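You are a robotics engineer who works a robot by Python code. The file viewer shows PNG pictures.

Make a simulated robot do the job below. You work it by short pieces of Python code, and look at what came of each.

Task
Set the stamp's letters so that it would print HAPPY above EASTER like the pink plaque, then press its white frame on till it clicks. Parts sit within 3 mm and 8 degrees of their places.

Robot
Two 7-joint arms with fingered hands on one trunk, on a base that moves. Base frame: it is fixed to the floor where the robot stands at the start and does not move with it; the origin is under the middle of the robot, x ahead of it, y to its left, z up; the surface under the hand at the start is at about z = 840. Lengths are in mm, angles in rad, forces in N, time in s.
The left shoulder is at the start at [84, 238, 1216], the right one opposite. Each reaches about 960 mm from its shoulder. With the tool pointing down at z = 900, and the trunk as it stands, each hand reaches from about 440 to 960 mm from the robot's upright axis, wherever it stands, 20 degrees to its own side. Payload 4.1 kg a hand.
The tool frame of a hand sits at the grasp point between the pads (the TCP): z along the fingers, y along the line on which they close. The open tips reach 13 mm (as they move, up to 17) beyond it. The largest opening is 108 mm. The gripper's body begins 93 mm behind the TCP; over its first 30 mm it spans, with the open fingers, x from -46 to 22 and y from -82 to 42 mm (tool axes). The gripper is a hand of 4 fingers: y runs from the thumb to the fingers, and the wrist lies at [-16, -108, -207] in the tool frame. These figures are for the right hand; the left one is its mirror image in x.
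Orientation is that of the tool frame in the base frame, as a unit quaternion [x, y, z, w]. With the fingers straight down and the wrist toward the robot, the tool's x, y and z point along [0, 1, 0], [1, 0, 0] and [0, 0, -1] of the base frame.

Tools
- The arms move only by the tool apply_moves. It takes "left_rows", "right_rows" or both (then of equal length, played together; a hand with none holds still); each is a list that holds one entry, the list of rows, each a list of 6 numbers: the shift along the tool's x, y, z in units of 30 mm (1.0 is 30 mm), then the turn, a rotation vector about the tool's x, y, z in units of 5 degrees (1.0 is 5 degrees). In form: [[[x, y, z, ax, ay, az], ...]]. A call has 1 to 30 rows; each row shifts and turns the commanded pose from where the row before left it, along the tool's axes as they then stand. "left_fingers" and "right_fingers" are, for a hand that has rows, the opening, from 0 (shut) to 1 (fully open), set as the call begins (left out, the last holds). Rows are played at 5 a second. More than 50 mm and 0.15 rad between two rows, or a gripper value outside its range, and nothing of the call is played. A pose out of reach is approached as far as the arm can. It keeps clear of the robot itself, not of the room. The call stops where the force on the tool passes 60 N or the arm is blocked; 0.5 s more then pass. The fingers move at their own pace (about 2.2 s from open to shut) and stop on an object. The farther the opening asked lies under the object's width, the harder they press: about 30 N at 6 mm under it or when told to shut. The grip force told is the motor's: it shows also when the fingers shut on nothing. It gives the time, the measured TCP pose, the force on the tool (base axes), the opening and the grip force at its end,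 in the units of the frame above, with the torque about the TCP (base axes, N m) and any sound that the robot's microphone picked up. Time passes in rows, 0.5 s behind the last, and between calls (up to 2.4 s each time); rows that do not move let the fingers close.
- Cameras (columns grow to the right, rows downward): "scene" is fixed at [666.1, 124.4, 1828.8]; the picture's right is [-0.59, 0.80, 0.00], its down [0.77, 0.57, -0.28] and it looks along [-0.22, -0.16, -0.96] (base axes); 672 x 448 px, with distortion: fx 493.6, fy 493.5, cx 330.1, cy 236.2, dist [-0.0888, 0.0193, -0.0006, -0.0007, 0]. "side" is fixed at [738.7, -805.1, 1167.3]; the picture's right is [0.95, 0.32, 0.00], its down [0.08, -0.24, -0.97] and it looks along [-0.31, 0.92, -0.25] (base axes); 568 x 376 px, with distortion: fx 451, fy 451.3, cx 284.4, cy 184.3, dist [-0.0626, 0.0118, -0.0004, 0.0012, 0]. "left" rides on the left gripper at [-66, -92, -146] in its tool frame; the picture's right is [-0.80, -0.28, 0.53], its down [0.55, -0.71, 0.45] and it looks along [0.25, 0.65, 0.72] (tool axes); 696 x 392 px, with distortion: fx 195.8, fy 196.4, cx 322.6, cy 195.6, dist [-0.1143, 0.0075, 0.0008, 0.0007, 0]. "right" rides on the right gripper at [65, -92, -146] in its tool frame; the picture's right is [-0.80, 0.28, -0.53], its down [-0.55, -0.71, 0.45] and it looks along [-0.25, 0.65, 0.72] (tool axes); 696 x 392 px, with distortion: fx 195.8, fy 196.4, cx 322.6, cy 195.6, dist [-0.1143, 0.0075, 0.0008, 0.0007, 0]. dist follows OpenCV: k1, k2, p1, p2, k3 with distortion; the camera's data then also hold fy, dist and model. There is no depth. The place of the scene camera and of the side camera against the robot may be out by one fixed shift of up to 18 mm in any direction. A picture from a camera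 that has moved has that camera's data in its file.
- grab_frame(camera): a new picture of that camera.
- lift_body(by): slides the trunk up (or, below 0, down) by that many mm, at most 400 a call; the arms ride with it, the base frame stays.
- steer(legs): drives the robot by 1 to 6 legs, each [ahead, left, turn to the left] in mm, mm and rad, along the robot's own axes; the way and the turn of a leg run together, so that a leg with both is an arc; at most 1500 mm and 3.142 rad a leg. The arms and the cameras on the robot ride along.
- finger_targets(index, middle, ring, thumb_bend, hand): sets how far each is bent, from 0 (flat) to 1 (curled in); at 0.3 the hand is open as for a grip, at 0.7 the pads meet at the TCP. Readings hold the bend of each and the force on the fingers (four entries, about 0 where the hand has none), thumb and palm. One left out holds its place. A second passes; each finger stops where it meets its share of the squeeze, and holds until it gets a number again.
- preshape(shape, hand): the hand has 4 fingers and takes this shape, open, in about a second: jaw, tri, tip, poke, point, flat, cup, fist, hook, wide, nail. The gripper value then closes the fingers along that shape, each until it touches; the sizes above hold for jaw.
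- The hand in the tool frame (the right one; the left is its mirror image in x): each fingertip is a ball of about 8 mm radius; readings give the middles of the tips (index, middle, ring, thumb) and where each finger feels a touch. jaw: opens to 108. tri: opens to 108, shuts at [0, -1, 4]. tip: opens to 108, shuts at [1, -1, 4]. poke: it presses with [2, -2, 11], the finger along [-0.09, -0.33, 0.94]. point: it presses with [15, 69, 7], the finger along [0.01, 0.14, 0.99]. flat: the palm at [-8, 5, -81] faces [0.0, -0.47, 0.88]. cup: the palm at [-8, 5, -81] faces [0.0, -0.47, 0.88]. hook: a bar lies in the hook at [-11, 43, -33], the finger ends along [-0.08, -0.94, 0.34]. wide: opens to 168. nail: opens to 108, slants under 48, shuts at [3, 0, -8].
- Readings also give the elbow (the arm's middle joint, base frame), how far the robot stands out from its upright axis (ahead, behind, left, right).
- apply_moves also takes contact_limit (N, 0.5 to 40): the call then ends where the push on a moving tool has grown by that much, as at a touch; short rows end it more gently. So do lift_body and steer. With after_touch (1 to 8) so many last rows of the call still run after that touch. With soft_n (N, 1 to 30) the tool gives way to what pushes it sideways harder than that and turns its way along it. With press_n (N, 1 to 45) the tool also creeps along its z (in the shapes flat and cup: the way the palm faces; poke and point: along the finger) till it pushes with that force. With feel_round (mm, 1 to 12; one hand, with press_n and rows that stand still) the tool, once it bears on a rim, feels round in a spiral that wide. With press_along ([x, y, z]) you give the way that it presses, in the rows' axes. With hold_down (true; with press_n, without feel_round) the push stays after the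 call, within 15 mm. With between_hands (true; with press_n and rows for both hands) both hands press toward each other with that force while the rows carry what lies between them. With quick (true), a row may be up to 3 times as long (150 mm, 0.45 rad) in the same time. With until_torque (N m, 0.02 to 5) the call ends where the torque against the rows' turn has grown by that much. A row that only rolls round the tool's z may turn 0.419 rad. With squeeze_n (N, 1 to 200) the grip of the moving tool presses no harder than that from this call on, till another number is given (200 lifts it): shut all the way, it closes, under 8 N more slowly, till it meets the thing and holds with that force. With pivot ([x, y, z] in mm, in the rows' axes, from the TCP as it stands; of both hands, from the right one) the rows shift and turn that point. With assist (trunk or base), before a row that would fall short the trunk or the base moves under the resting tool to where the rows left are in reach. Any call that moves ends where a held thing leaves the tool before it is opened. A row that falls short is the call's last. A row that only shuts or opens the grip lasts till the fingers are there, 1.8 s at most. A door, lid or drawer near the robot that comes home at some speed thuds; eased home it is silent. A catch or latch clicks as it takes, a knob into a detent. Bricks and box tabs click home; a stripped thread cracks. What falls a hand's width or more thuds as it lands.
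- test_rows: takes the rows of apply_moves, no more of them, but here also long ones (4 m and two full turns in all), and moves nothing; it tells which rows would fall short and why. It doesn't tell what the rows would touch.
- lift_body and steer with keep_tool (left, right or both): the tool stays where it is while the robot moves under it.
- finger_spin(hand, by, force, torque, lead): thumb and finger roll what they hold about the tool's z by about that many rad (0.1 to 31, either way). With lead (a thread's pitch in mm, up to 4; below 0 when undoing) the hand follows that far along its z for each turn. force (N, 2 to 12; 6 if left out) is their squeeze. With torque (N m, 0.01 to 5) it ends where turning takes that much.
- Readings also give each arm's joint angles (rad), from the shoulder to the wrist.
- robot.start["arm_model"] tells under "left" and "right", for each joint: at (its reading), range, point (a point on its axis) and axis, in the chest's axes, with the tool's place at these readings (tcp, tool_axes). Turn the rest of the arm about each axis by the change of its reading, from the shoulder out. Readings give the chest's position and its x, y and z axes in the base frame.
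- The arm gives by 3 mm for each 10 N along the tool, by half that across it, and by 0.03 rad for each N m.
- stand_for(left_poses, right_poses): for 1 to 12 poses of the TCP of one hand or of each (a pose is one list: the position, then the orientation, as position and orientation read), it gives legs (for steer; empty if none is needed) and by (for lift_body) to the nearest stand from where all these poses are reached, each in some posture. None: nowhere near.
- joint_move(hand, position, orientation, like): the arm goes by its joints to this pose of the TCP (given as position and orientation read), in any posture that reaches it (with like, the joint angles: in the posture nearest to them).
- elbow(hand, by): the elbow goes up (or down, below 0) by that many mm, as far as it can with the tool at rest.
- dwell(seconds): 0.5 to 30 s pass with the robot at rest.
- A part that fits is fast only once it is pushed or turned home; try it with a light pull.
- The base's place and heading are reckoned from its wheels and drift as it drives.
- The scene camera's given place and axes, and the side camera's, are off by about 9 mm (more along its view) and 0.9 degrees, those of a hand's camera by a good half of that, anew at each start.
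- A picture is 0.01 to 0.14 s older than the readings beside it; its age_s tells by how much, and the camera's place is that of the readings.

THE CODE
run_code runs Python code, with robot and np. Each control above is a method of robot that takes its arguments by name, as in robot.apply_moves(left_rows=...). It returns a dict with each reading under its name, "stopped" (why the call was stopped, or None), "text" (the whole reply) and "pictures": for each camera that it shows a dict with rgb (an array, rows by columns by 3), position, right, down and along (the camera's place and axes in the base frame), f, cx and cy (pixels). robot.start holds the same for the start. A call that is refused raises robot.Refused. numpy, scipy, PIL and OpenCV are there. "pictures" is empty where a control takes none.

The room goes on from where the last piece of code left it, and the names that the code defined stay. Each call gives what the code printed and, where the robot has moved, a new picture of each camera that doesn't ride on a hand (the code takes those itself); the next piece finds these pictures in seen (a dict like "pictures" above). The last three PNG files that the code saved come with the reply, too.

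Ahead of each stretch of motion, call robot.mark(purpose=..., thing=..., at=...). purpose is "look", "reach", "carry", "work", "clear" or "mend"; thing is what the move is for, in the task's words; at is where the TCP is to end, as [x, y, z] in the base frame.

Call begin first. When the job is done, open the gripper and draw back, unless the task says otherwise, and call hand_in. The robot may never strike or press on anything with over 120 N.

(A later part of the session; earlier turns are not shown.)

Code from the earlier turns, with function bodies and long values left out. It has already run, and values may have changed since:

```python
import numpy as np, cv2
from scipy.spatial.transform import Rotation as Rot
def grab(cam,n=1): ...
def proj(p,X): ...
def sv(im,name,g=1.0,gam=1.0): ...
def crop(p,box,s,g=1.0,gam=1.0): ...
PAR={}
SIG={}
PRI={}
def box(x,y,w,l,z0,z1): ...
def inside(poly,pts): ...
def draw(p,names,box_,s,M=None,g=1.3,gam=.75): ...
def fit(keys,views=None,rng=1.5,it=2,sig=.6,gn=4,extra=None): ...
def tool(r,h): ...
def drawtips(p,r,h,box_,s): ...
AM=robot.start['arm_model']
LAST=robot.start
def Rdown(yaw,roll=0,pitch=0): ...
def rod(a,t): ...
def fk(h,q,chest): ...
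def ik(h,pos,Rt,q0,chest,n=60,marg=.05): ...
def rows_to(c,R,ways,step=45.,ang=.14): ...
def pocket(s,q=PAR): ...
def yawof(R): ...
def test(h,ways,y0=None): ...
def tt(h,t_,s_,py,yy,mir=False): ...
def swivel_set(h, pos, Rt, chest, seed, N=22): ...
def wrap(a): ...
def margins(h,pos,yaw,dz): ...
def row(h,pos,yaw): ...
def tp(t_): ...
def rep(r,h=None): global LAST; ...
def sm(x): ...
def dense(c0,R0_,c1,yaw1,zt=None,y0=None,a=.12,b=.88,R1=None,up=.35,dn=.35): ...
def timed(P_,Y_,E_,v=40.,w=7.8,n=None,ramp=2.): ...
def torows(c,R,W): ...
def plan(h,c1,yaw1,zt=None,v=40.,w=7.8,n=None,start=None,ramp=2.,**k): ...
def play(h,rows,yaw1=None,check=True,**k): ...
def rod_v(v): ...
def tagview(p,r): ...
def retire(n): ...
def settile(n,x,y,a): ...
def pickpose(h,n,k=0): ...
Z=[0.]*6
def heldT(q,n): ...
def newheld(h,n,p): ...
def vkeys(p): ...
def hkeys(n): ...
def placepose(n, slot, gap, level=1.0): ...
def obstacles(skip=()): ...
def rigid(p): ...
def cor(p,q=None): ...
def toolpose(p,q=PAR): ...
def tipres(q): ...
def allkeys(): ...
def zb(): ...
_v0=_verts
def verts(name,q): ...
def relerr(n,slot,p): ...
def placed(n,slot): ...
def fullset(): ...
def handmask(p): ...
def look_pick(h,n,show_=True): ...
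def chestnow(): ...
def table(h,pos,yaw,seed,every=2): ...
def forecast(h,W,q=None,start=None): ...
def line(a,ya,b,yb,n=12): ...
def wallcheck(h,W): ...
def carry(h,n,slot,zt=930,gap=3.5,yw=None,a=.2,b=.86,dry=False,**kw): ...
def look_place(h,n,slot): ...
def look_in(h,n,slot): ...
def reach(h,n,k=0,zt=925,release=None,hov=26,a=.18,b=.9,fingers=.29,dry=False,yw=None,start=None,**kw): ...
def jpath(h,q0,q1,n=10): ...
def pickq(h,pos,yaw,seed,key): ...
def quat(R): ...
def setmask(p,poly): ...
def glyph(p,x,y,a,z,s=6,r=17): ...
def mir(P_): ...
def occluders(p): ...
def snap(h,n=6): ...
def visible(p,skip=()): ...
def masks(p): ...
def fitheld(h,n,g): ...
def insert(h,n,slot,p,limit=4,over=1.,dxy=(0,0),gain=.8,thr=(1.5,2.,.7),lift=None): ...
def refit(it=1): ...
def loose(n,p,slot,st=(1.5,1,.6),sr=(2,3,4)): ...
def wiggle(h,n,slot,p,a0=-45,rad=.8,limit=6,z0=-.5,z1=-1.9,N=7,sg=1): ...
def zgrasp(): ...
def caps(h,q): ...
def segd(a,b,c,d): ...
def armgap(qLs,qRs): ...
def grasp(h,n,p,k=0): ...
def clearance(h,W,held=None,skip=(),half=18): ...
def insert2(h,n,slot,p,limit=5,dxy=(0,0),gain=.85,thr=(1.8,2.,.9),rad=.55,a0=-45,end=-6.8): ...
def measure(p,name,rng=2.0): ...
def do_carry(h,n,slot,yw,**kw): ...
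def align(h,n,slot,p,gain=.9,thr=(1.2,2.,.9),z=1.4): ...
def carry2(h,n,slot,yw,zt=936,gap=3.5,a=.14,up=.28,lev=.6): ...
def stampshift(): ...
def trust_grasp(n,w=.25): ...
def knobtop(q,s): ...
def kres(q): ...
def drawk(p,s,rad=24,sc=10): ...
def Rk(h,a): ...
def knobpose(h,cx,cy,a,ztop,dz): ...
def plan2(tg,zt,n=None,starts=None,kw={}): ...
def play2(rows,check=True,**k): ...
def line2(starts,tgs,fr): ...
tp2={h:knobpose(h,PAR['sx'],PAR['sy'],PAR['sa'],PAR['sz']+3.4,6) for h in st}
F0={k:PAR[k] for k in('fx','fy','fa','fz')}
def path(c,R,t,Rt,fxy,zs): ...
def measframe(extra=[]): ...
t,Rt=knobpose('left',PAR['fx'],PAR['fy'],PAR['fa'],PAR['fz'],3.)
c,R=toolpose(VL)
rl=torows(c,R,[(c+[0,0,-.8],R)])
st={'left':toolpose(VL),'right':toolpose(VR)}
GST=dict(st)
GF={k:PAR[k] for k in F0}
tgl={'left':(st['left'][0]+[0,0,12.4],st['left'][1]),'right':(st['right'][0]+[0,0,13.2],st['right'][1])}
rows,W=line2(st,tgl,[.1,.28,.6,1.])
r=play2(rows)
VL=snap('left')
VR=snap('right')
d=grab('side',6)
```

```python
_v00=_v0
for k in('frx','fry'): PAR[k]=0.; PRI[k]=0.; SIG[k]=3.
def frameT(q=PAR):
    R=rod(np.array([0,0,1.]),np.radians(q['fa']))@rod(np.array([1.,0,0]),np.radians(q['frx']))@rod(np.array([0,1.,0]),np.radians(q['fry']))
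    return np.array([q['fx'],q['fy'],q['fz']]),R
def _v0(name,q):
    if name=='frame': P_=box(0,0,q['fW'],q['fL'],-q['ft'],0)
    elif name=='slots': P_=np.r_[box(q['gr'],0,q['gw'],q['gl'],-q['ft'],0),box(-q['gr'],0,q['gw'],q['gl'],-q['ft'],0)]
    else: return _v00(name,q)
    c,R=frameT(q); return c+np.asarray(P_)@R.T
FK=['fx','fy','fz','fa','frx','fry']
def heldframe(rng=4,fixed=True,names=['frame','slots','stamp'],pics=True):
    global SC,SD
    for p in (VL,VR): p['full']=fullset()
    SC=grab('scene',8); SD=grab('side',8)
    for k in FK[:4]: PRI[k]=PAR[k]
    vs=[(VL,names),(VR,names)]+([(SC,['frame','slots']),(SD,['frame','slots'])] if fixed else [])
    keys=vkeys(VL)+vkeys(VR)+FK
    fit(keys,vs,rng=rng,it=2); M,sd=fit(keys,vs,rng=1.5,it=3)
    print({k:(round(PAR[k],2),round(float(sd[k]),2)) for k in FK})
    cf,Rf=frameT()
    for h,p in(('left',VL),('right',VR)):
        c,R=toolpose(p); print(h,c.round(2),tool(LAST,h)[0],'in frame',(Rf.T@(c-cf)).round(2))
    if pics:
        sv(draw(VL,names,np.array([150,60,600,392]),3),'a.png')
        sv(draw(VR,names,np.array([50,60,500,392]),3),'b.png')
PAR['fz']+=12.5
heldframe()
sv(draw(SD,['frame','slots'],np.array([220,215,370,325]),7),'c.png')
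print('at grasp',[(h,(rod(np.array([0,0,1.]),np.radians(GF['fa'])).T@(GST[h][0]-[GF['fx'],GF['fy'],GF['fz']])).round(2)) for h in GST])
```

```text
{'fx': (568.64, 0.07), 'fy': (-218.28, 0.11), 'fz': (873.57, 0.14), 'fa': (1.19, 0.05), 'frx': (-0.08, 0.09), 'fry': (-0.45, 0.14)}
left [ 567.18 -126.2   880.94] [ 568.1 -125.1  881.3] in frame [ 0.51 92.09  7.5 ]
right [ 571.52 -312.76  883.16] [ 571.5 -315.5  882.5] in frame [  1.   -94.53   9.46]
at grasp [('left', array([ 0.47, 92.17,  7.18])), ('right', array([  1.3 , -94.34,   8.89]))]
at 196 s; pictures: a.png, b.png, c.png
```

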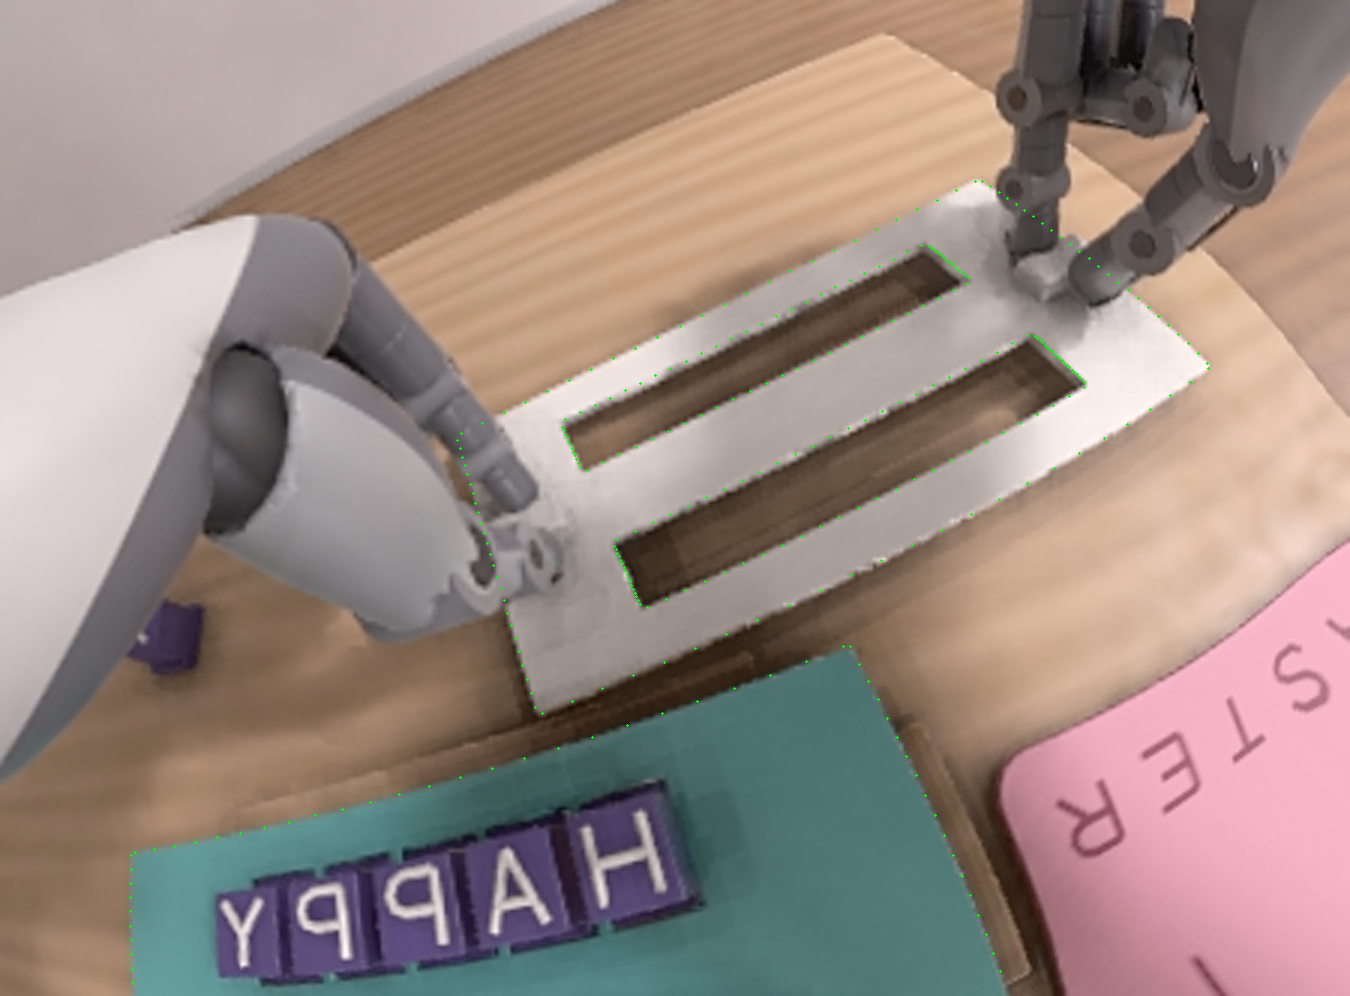

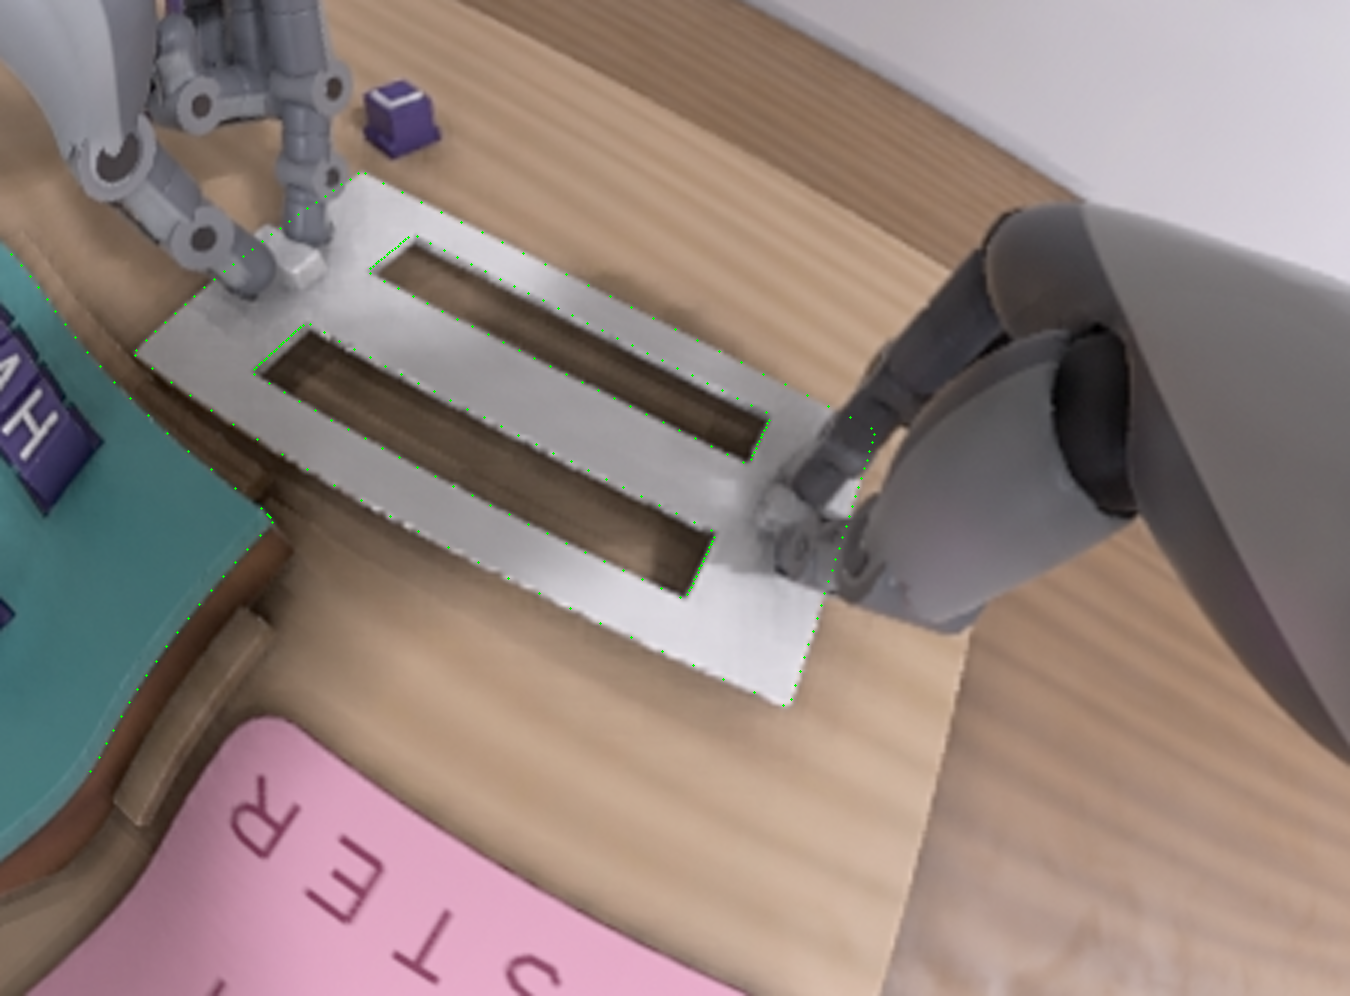

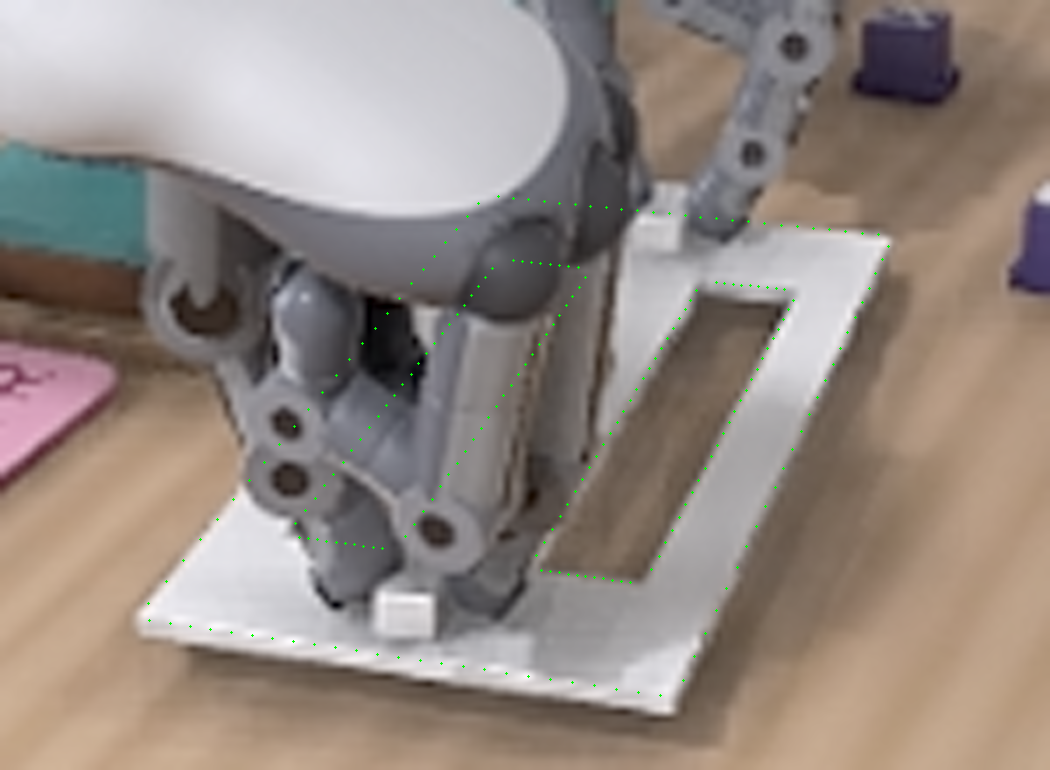

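```python
def Rz_(a): return rod(np.array([0,0,1.]),np.radians(a))
def framepath(poses,spread=0.,starts=None):
    # poses: list of (c,R) of the frame; both hands keep their pose relative to it
    cf,Rf=frameT(); rows={};W={}
    for h,p in(('left',VL),('right',VR)):
        c,R=starts[h] if starts else toolpose(p); t=Rf.T@(c-cf); Q=Rf.T@R; s_=1 if h=='left' else -1
        W[h]=[(c1+R1@(t+np.array([0,s_*spread/2,0])*min(1,(i+1)/2)),R1@Q) for i,(c1,R1) in enumerate(poses)]
        rows[h]=torows(c,R,W[h])
    return rows,W
def fposes(c1,a1,fr,zs):
    cf,Rf=frameT(); rv=Rot.from_matrix(Rz_(a1)@Rf.T).as_rotvec()
    return [(np.r_[cf[:2]+(np.array(c1)-cf[:2])*f,z],Rot.from_rotvec(rv*f).as_matrix()@Rf) for f,z in zip(fr,zs)]
fr=[0,0,0,.015,.045,.09,.15,.22,.30,.38,.46,.54,.61,.665,.70,.78,.86,.93,.98,1]
zs=[878,886,895,903,909,912.5,914]+[914]*13
P=fposes((PAR['sx'],PAR['sy']),PAR['sa'],fr,zs)
rows,W=framepath(P,spread=.8)
for h in W:
    e,qs=forecast(h,W[h]); print(h,e[[6,10,14,17,19]].round(0),qs[[14,19]].round(2)); wallcheck(h,W[h])
print(robot.test_rows(left_rows=[rows['left']],right_rows=[rows['right']])['text'])
print(np.array(AM['left']['range']).round(2))
```

```text
left [[ 297.  238. 1015.]
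 [ 272.  280. 1002.]
 [ 250.  314.  997.]
 [ 227.  346.  995.]
 [ 220.  356.  995.]] [[ 0.41  0.3  -1.06  2.06 -0.04 -1.57  1.3 ]
 [ 0.33  0.4  -1.06  2.2  -0.05 -1.57  1.28]]
  forecast elbow end [220. 356. 995.] max y 356 min y 219 min z 995 wall gap 61 margin 0.31
right [[ 218. -582. 1226.]
 [ 215. -575. 1201.]
 [ 215. -564. 1177.]
 [ 217. -549. 1150.]
 [ 218. -543. 1142.]] [[ 0.45  1.13 -1.18  2.3   0.15 -1.07  1.61]
 [ 0.42  1.03 -1.23  2.38  0.05 -1.25  1.66]]
  forecast elbow end [ 218. -543. 1142.] max y -543 min y -583 min z 1142 wall gap 960 margin 0.13
every row is in reach
left fingertips at the last pose, as now bent (base frame): [[472.0, 11.0, 918.0], [460.0, 35.0, 983.0], [459.0, 54.0, 986.0], [449.0, 13.0, 919.0]]
right fingertips at the last pose, as now bent (base frame): [[464.0, -173.0, 917.0], [452.0, -198.0, 982.0], [448.0, -217.0, 985.0], [441.0, -175.0, 919.0]]
[[-1.15  2.97]
 [-0.4   2.57]
 [-2.57  2.57]
 [ 0.03  2.51]
 [-2.86  2.86]
 [-2.01  2.01]
 [-3.    3.  ]]
at 196 s; pictures: scene, side
```

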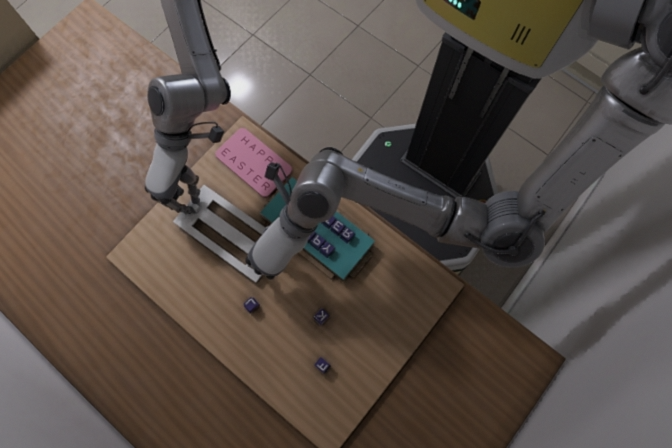

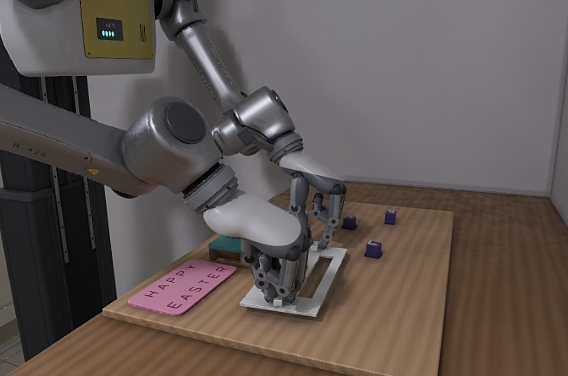

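```python
r=play2({h:rows[h][:15] for h in rows})
PAR['fx'],PAR['fy'],PAR['fz']=[float(v) for v in P[14][0]]; PAR['fa']=1.19+(PAR['sa']-1.19)*.7; PAR['frx']=0.; PAR['fry']=-.1
VL=snap('left'); VR=snap('right')
print({h:W[h][14][0].round(1) for h in W})
sv(draw(VL,['frame','slots','stamp'],np.array([150,60,600,392]),3),'a.png')
sv(draw(VR,['frame','slots','stamp'],np.array([50,60,500,392]),3),'b.png')
```

```text
t 199.2 stopped: None
  left [493.5 -27.9 922.2] yaw -0.58 tilt [  0.1  -11.85] F [0.0, -0.9, -0.5] w 8.3 g 14.0 
    q [0.405, 0.305, -1.065, 2.053, -0.051, -1.546, 1.304] el [245.2, 316.9, 1003.7] 
    tips [[-2.4, 9.7, 3.5], [9.4, -2.1, -63.7], [27.2, -4.2, -71.1], [-0.1, -11.6, 3.0]] [12.0, 0.1, 0.0, 0.1, 11.3, 0.1]
  right [ 489.4 -216.8  921.6] yaw -1.26 tilt [ 0.38 12.09] F [-0.5, 1.3, -0.7] w 4.6 g 6.4 
    q [0.431, 1.117, -1.169, 2.281, 0.14, -1.056, 1.6] el [208.1, -562.5, 1178.0] 
    tips [[1.8, 9.0, 4.9], [-8.6, -2.4, -64.1], [-27.0, -4.8, -71.1], [-0.2, -13.3, 3.2]] [7.5, 0.0, 0.1, 0.0, 7.5, 0.0]
  # left_touch: [[-1.9, 5.7, 3.6], -, -, [-0.1, -5.4, 4.1]]
  # right_touch: [[2.1, 4.0, 4.0], -, -, [0.3, -7.6, 5.3]]
  # left joints allow a turn about the tool's z of: [1.571, -0.698]
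  # right joints allow a turn about the tool's z of: [1.571, -5.934]
  # stops so far: 1
[540.0, 289.0, 387.0, 631.0]
{'left': array([492.8, -29.2, 921.5]), 'right': array([ 488.8, -216.6,  923.5])}
at 199 s; pictures: scene, side, a.png, b.png
```

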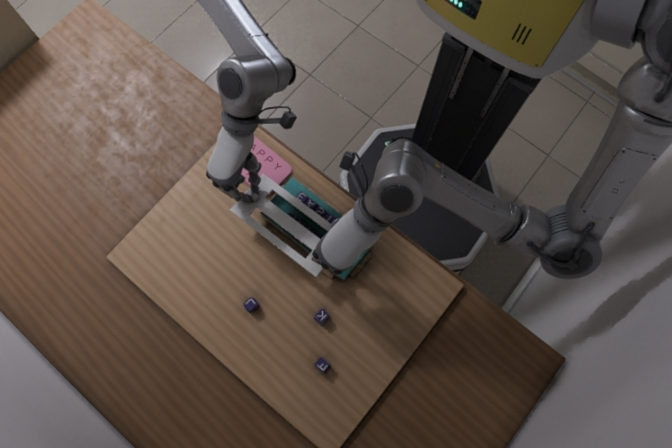

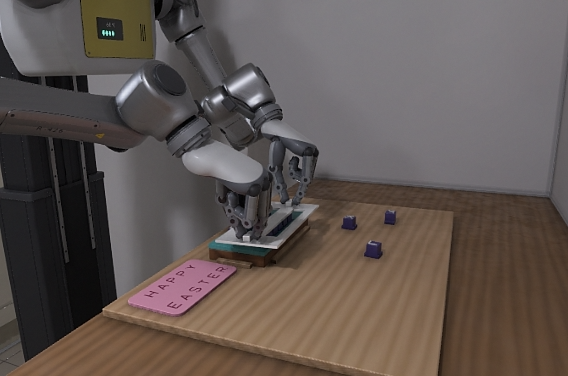

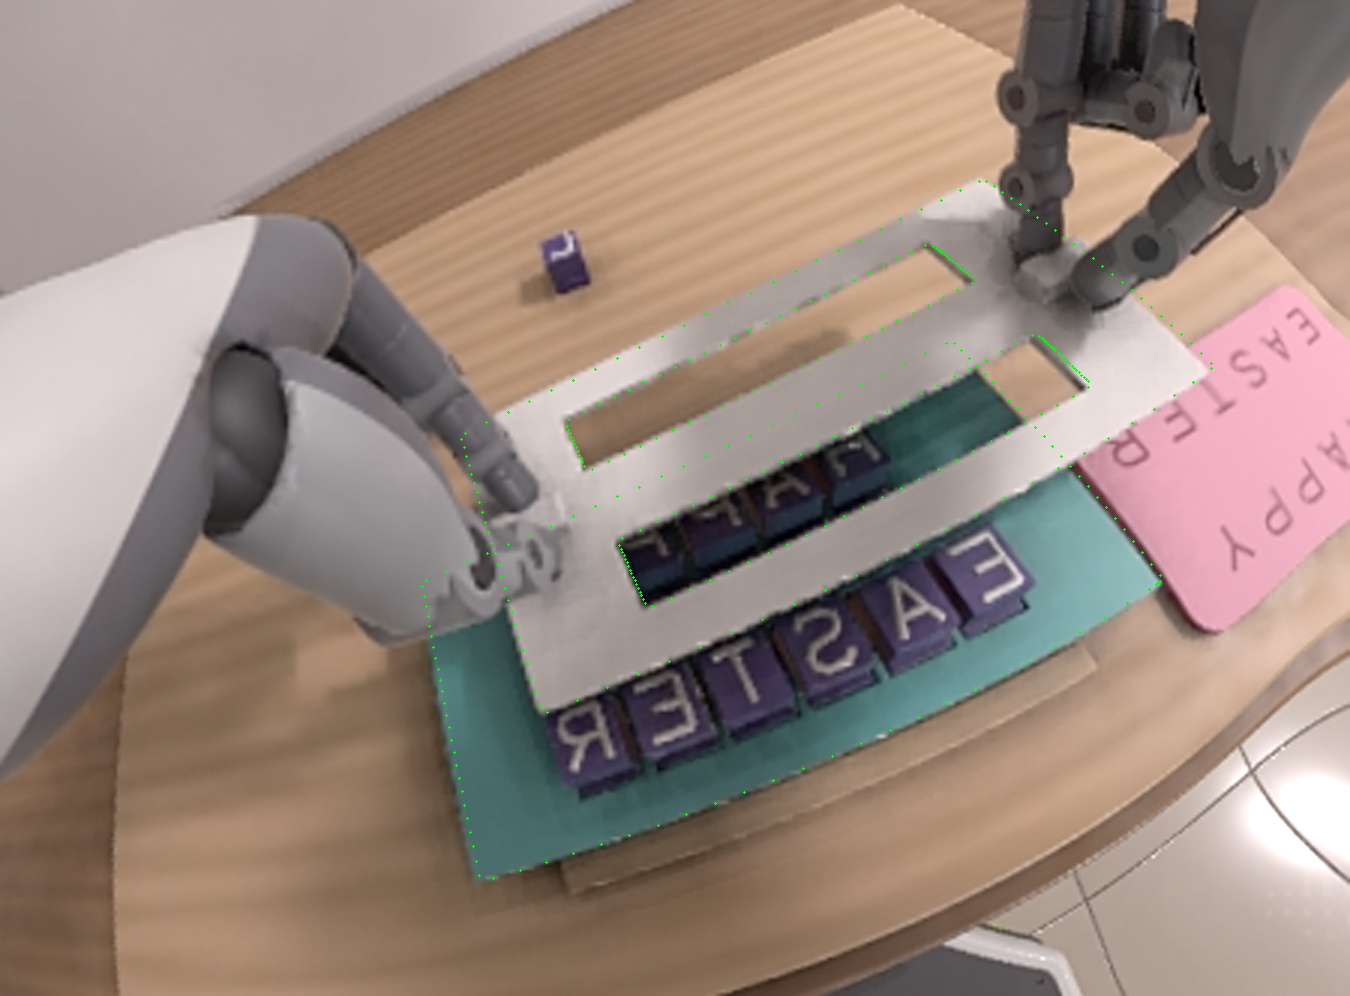

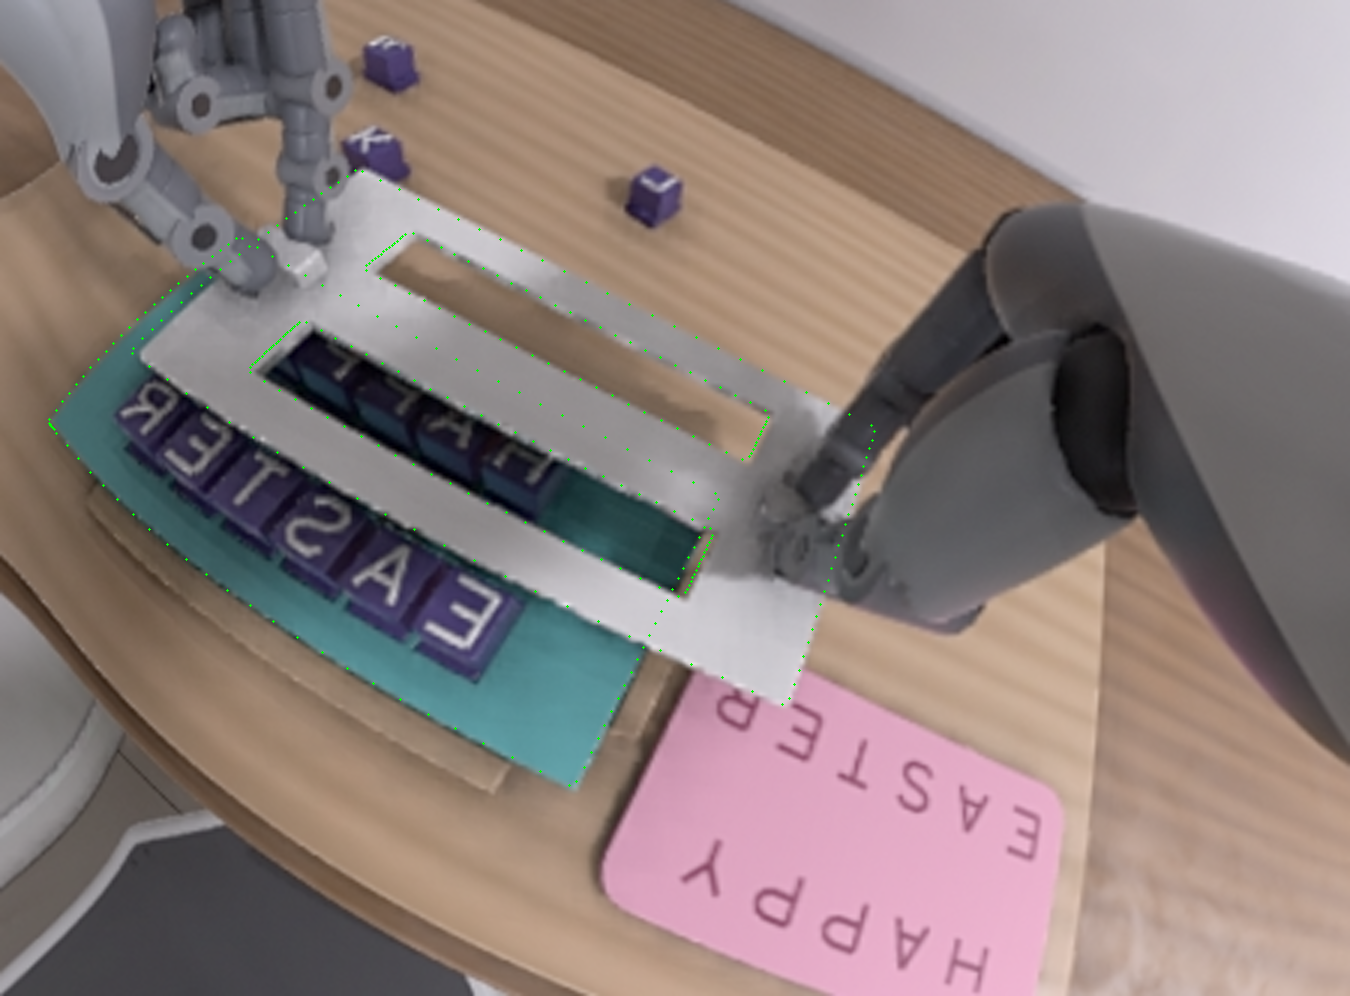

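```python
_meas_prev=measure
MASKF=[True]
def measure(p,name,rng=2.0):
    s=_meas_prev(p,name,rng)
    if s is None or name in('frame','slots') or not MASKF[0]: return s
    pc=cor(p); V=verts('frame',PAR)[4:8]
    V=verts('frame',PAR); top=V[np.argsort(V[:,2]-(frameT()[1][:,2]@np.eye(3))[2]*0)[:]]
    cf,Rf=frameT(); t=np.linspace(0,1,12,endpoint=False)[:,None]
    def ring(w,l,z,x0=0):
        C=np.array([[x0-w/2,-l/2,z],[x0+w/2,-l/2,z],[x0+w/2,l/2,z],[x0-w/2,l/2,z]])
        return proj(pc,cf+np.concatenate([C[i]+t*(C[(i+1)%4]-C[i]) for i in range(4)])@Rf.T).astype(np.float32)
    hid=(inside(ring(PAR['fW'],PAR['fL'],0),s[:,3:5])>-1.8)|(inside(ring(PAR['fW'],PAR['fL'],-3.4),s[:,3:5])>-1.8)
    s=s[~hid]
    return s if len(s) else None
heldframe()
def drawm(p,names,box_,s,rng=1.5):
    im=crop(p,box_,s,1.3,.75).astype(np.uint8).copy()
    for n in names:
        m=measure(p,n,rng)
        if m is None: continue
        for u in m[:,3:5]: cv2.circle(im,tuple(((u-box_[:2]+.5)*s-.5).round().astype(int).tolist()),1,(0,255,0) if n!='stamp' else (255,0,0),-1)
    return im
sv(drawm(VL,['frame','slots','stamp'],np.array([250,100,570,380]),4),'a.png')
sv(drawm(VR,['frame','slots','stamp'],np.array([50,90,370,340]),4),'b.png')
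```

```text
{'fx': (490.84, 0.08), 'fy': (-122.59, 0.12), 'fz': (912.81, 0.11), 'fa': (-1.4, 0.06), 'frx': (0.67, 0.07), 'fry': (-1.5, 0.13)}
left [493.2  -29.87 920.79] [493.5 -27.9 922.2] in frame [ 0.27 92.84  6.89]
right [ 489.51 -216.27  921.55] [ 489.4 -216.8  921.6] in frame [  1.21 -93.58   9.81]
at 199 s; pictures: a.png, b.png
```

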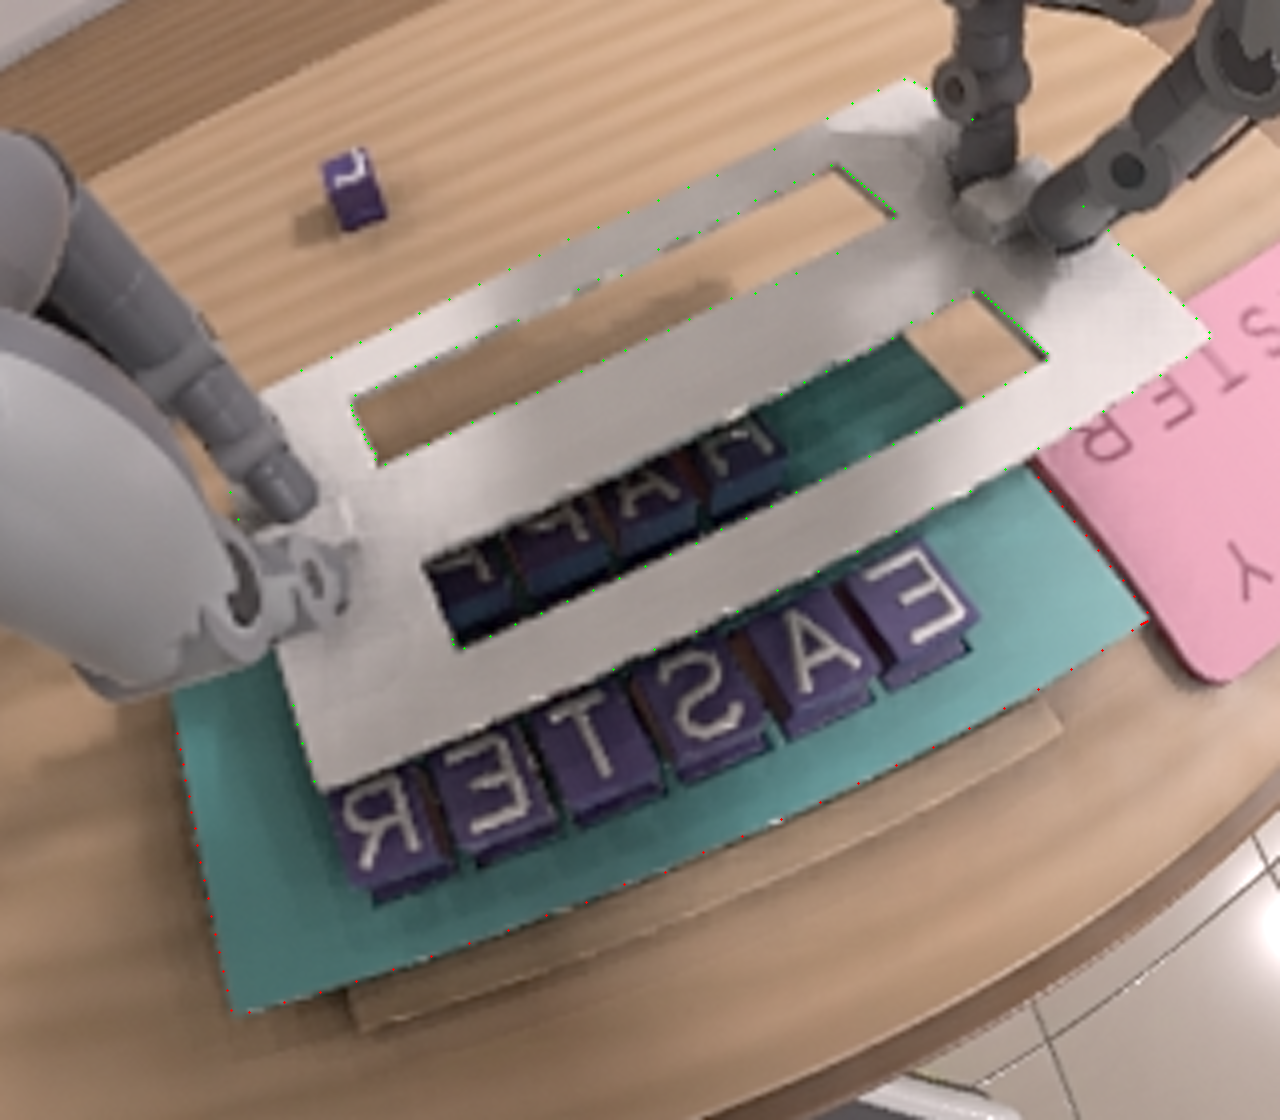

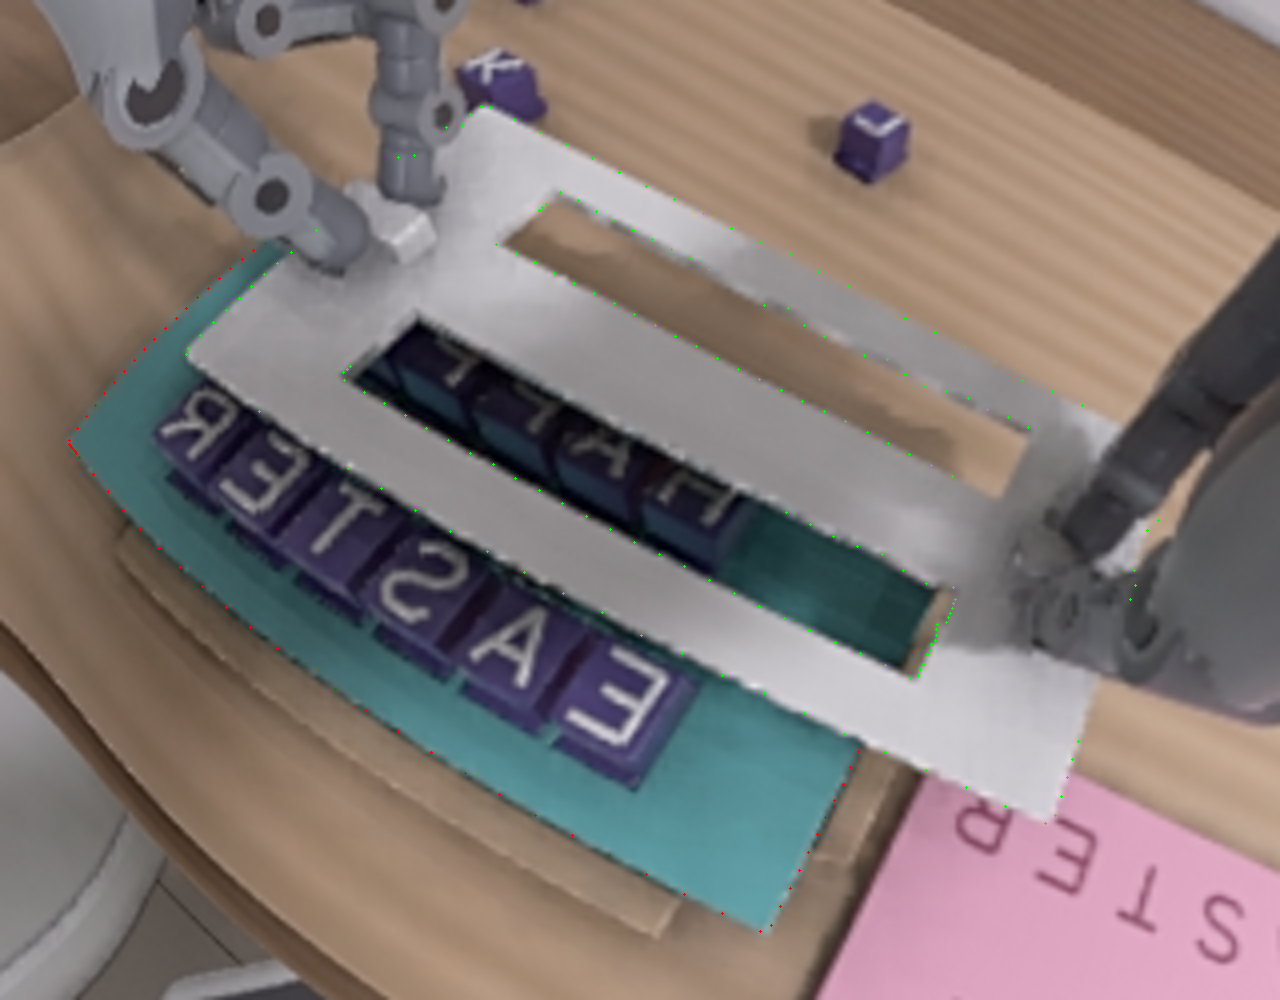

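```python
cf,Rf=frameT()
P=fposes((PAR['sx'],PAR['sy']),PAR['sa'],[.08,.25,.46,.67,.85,.96,1.],[912.8,912.8,912.8,912.5,912,911,910])
rows,W=framepath(P,spread=-.3)
wallcheck('left',W['left'])
r=play2(rows)
def setframe(c,a): 
    PAR['fx'],PAR['fy'],PAR['fz']=[float(v) for v in c]; PAR['fa']=float(a); PAR['frx']=0.; PAR['fry']=0.
setframe(P[-1][0],PAR['sa'])
VL=snap('left'); VR=snap('right')
def hf():
    heldframe(rng=3,pics=False)
    print('frame rel stamp',(Rz_(PAR['sa']).T@(frameT()[0]-[PAR['sx'],PAR['sy'],PAR['sz']])).round(2),'yaw',round(PAR['fa']-PAR['sa'],2))
    sv(drawm(VL,['frame','slots','stamp'],np.array([270,100,590,350]),4),'a.png')
    sv(drawm(VR,['frame','slots','stamp'],np.array([70,90,390,340]),4),'b.png')
    sv(np.vstack([crop(SD,np.array([190,180,330,275]),7),crop(SC,np.array([250,170,390,290]),7)]),'c.png')
hf()
```

```text
forecast elbow end [218. 356. 996.] max y 356 min y 316 min z 996 wall gap 61 margin 0.32
t 201.1 stopped: None
  left [462.4  13.5 920.3] yaw -1.96 tilt [  1.58 -12.21] F [-0.3, -1.6, 0.6] w 8.3 g 13.4 
    q [0.318, 0.408, -1.045, 2.185, -0.028, -1.541, 1.269] el [214.0, 357.2, 1000.8] 
    tips [[-2.4, 9.7, 3.5], [9.4, -2.1, -63.7], [27.2, -4.2, -71.1], [-0.1, -11.6, 3.0]] [11.8, 0.0, 0.1, 0.1, 11.1, 0.0]
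  right [ 455.1 -175.5  921.2] yaw -1.89 tilt [ 1.49 11.34] F [0.1, -0.1, -0.7] w 3.4 g 6.7 
    q [0.429, 1.014, -1.23, 2.356, 0.073, -1.244, 1.637] el [216.4, -542.0, 1144.7] 
    tips [[1.8, 9.0, 4.9], [-8.6, -2.4, -64.1], [-27.0, -4.8, -71.1], [0.1, -14.0, 4.4]] [7.4, 0.0, 0.0, 0.1, 7.4, 0.1]
  # left_touch: [[-1.2, 5.8, 4.3], -, -, [-0.3, -5.6, 5.2]]
  # right_touch: [[2.1, 3.9, 4.8], -, -, [0.1, -8.0, 5.9]]
  # left joints allow a turn about the tool's z of: [1.571, -0.698]
  # right joints allow a turn about the tool's z of: [0.873, -6.109]
  # stops so far: 1
[511.0, 289.0, 431.0, 609.0]
{'fx': (456.44, 0.07), 'fy': (-79.99, 0.16), 'fz': (910.21, 0.13), 'fa': (-2.26, 0.06), 'frx': (0.46, 0.08), 'fry': (-1.56, 0.14)}
left [460.89  12.54 917.79] [462.4  13.5 920.3] in frame [ 0.98 92.69  6.81]
right [ 453.99 -174.24  920.48] [ 455.1 -175.5  921.2] in frame [  1.57 -94.19  10.98]
frame rel stamp [-2.000e-02  3.000e-01  2.553e+01] yaw 0.19
at 201 s; pictures: scene, side, a.png, b.png, c.png
```

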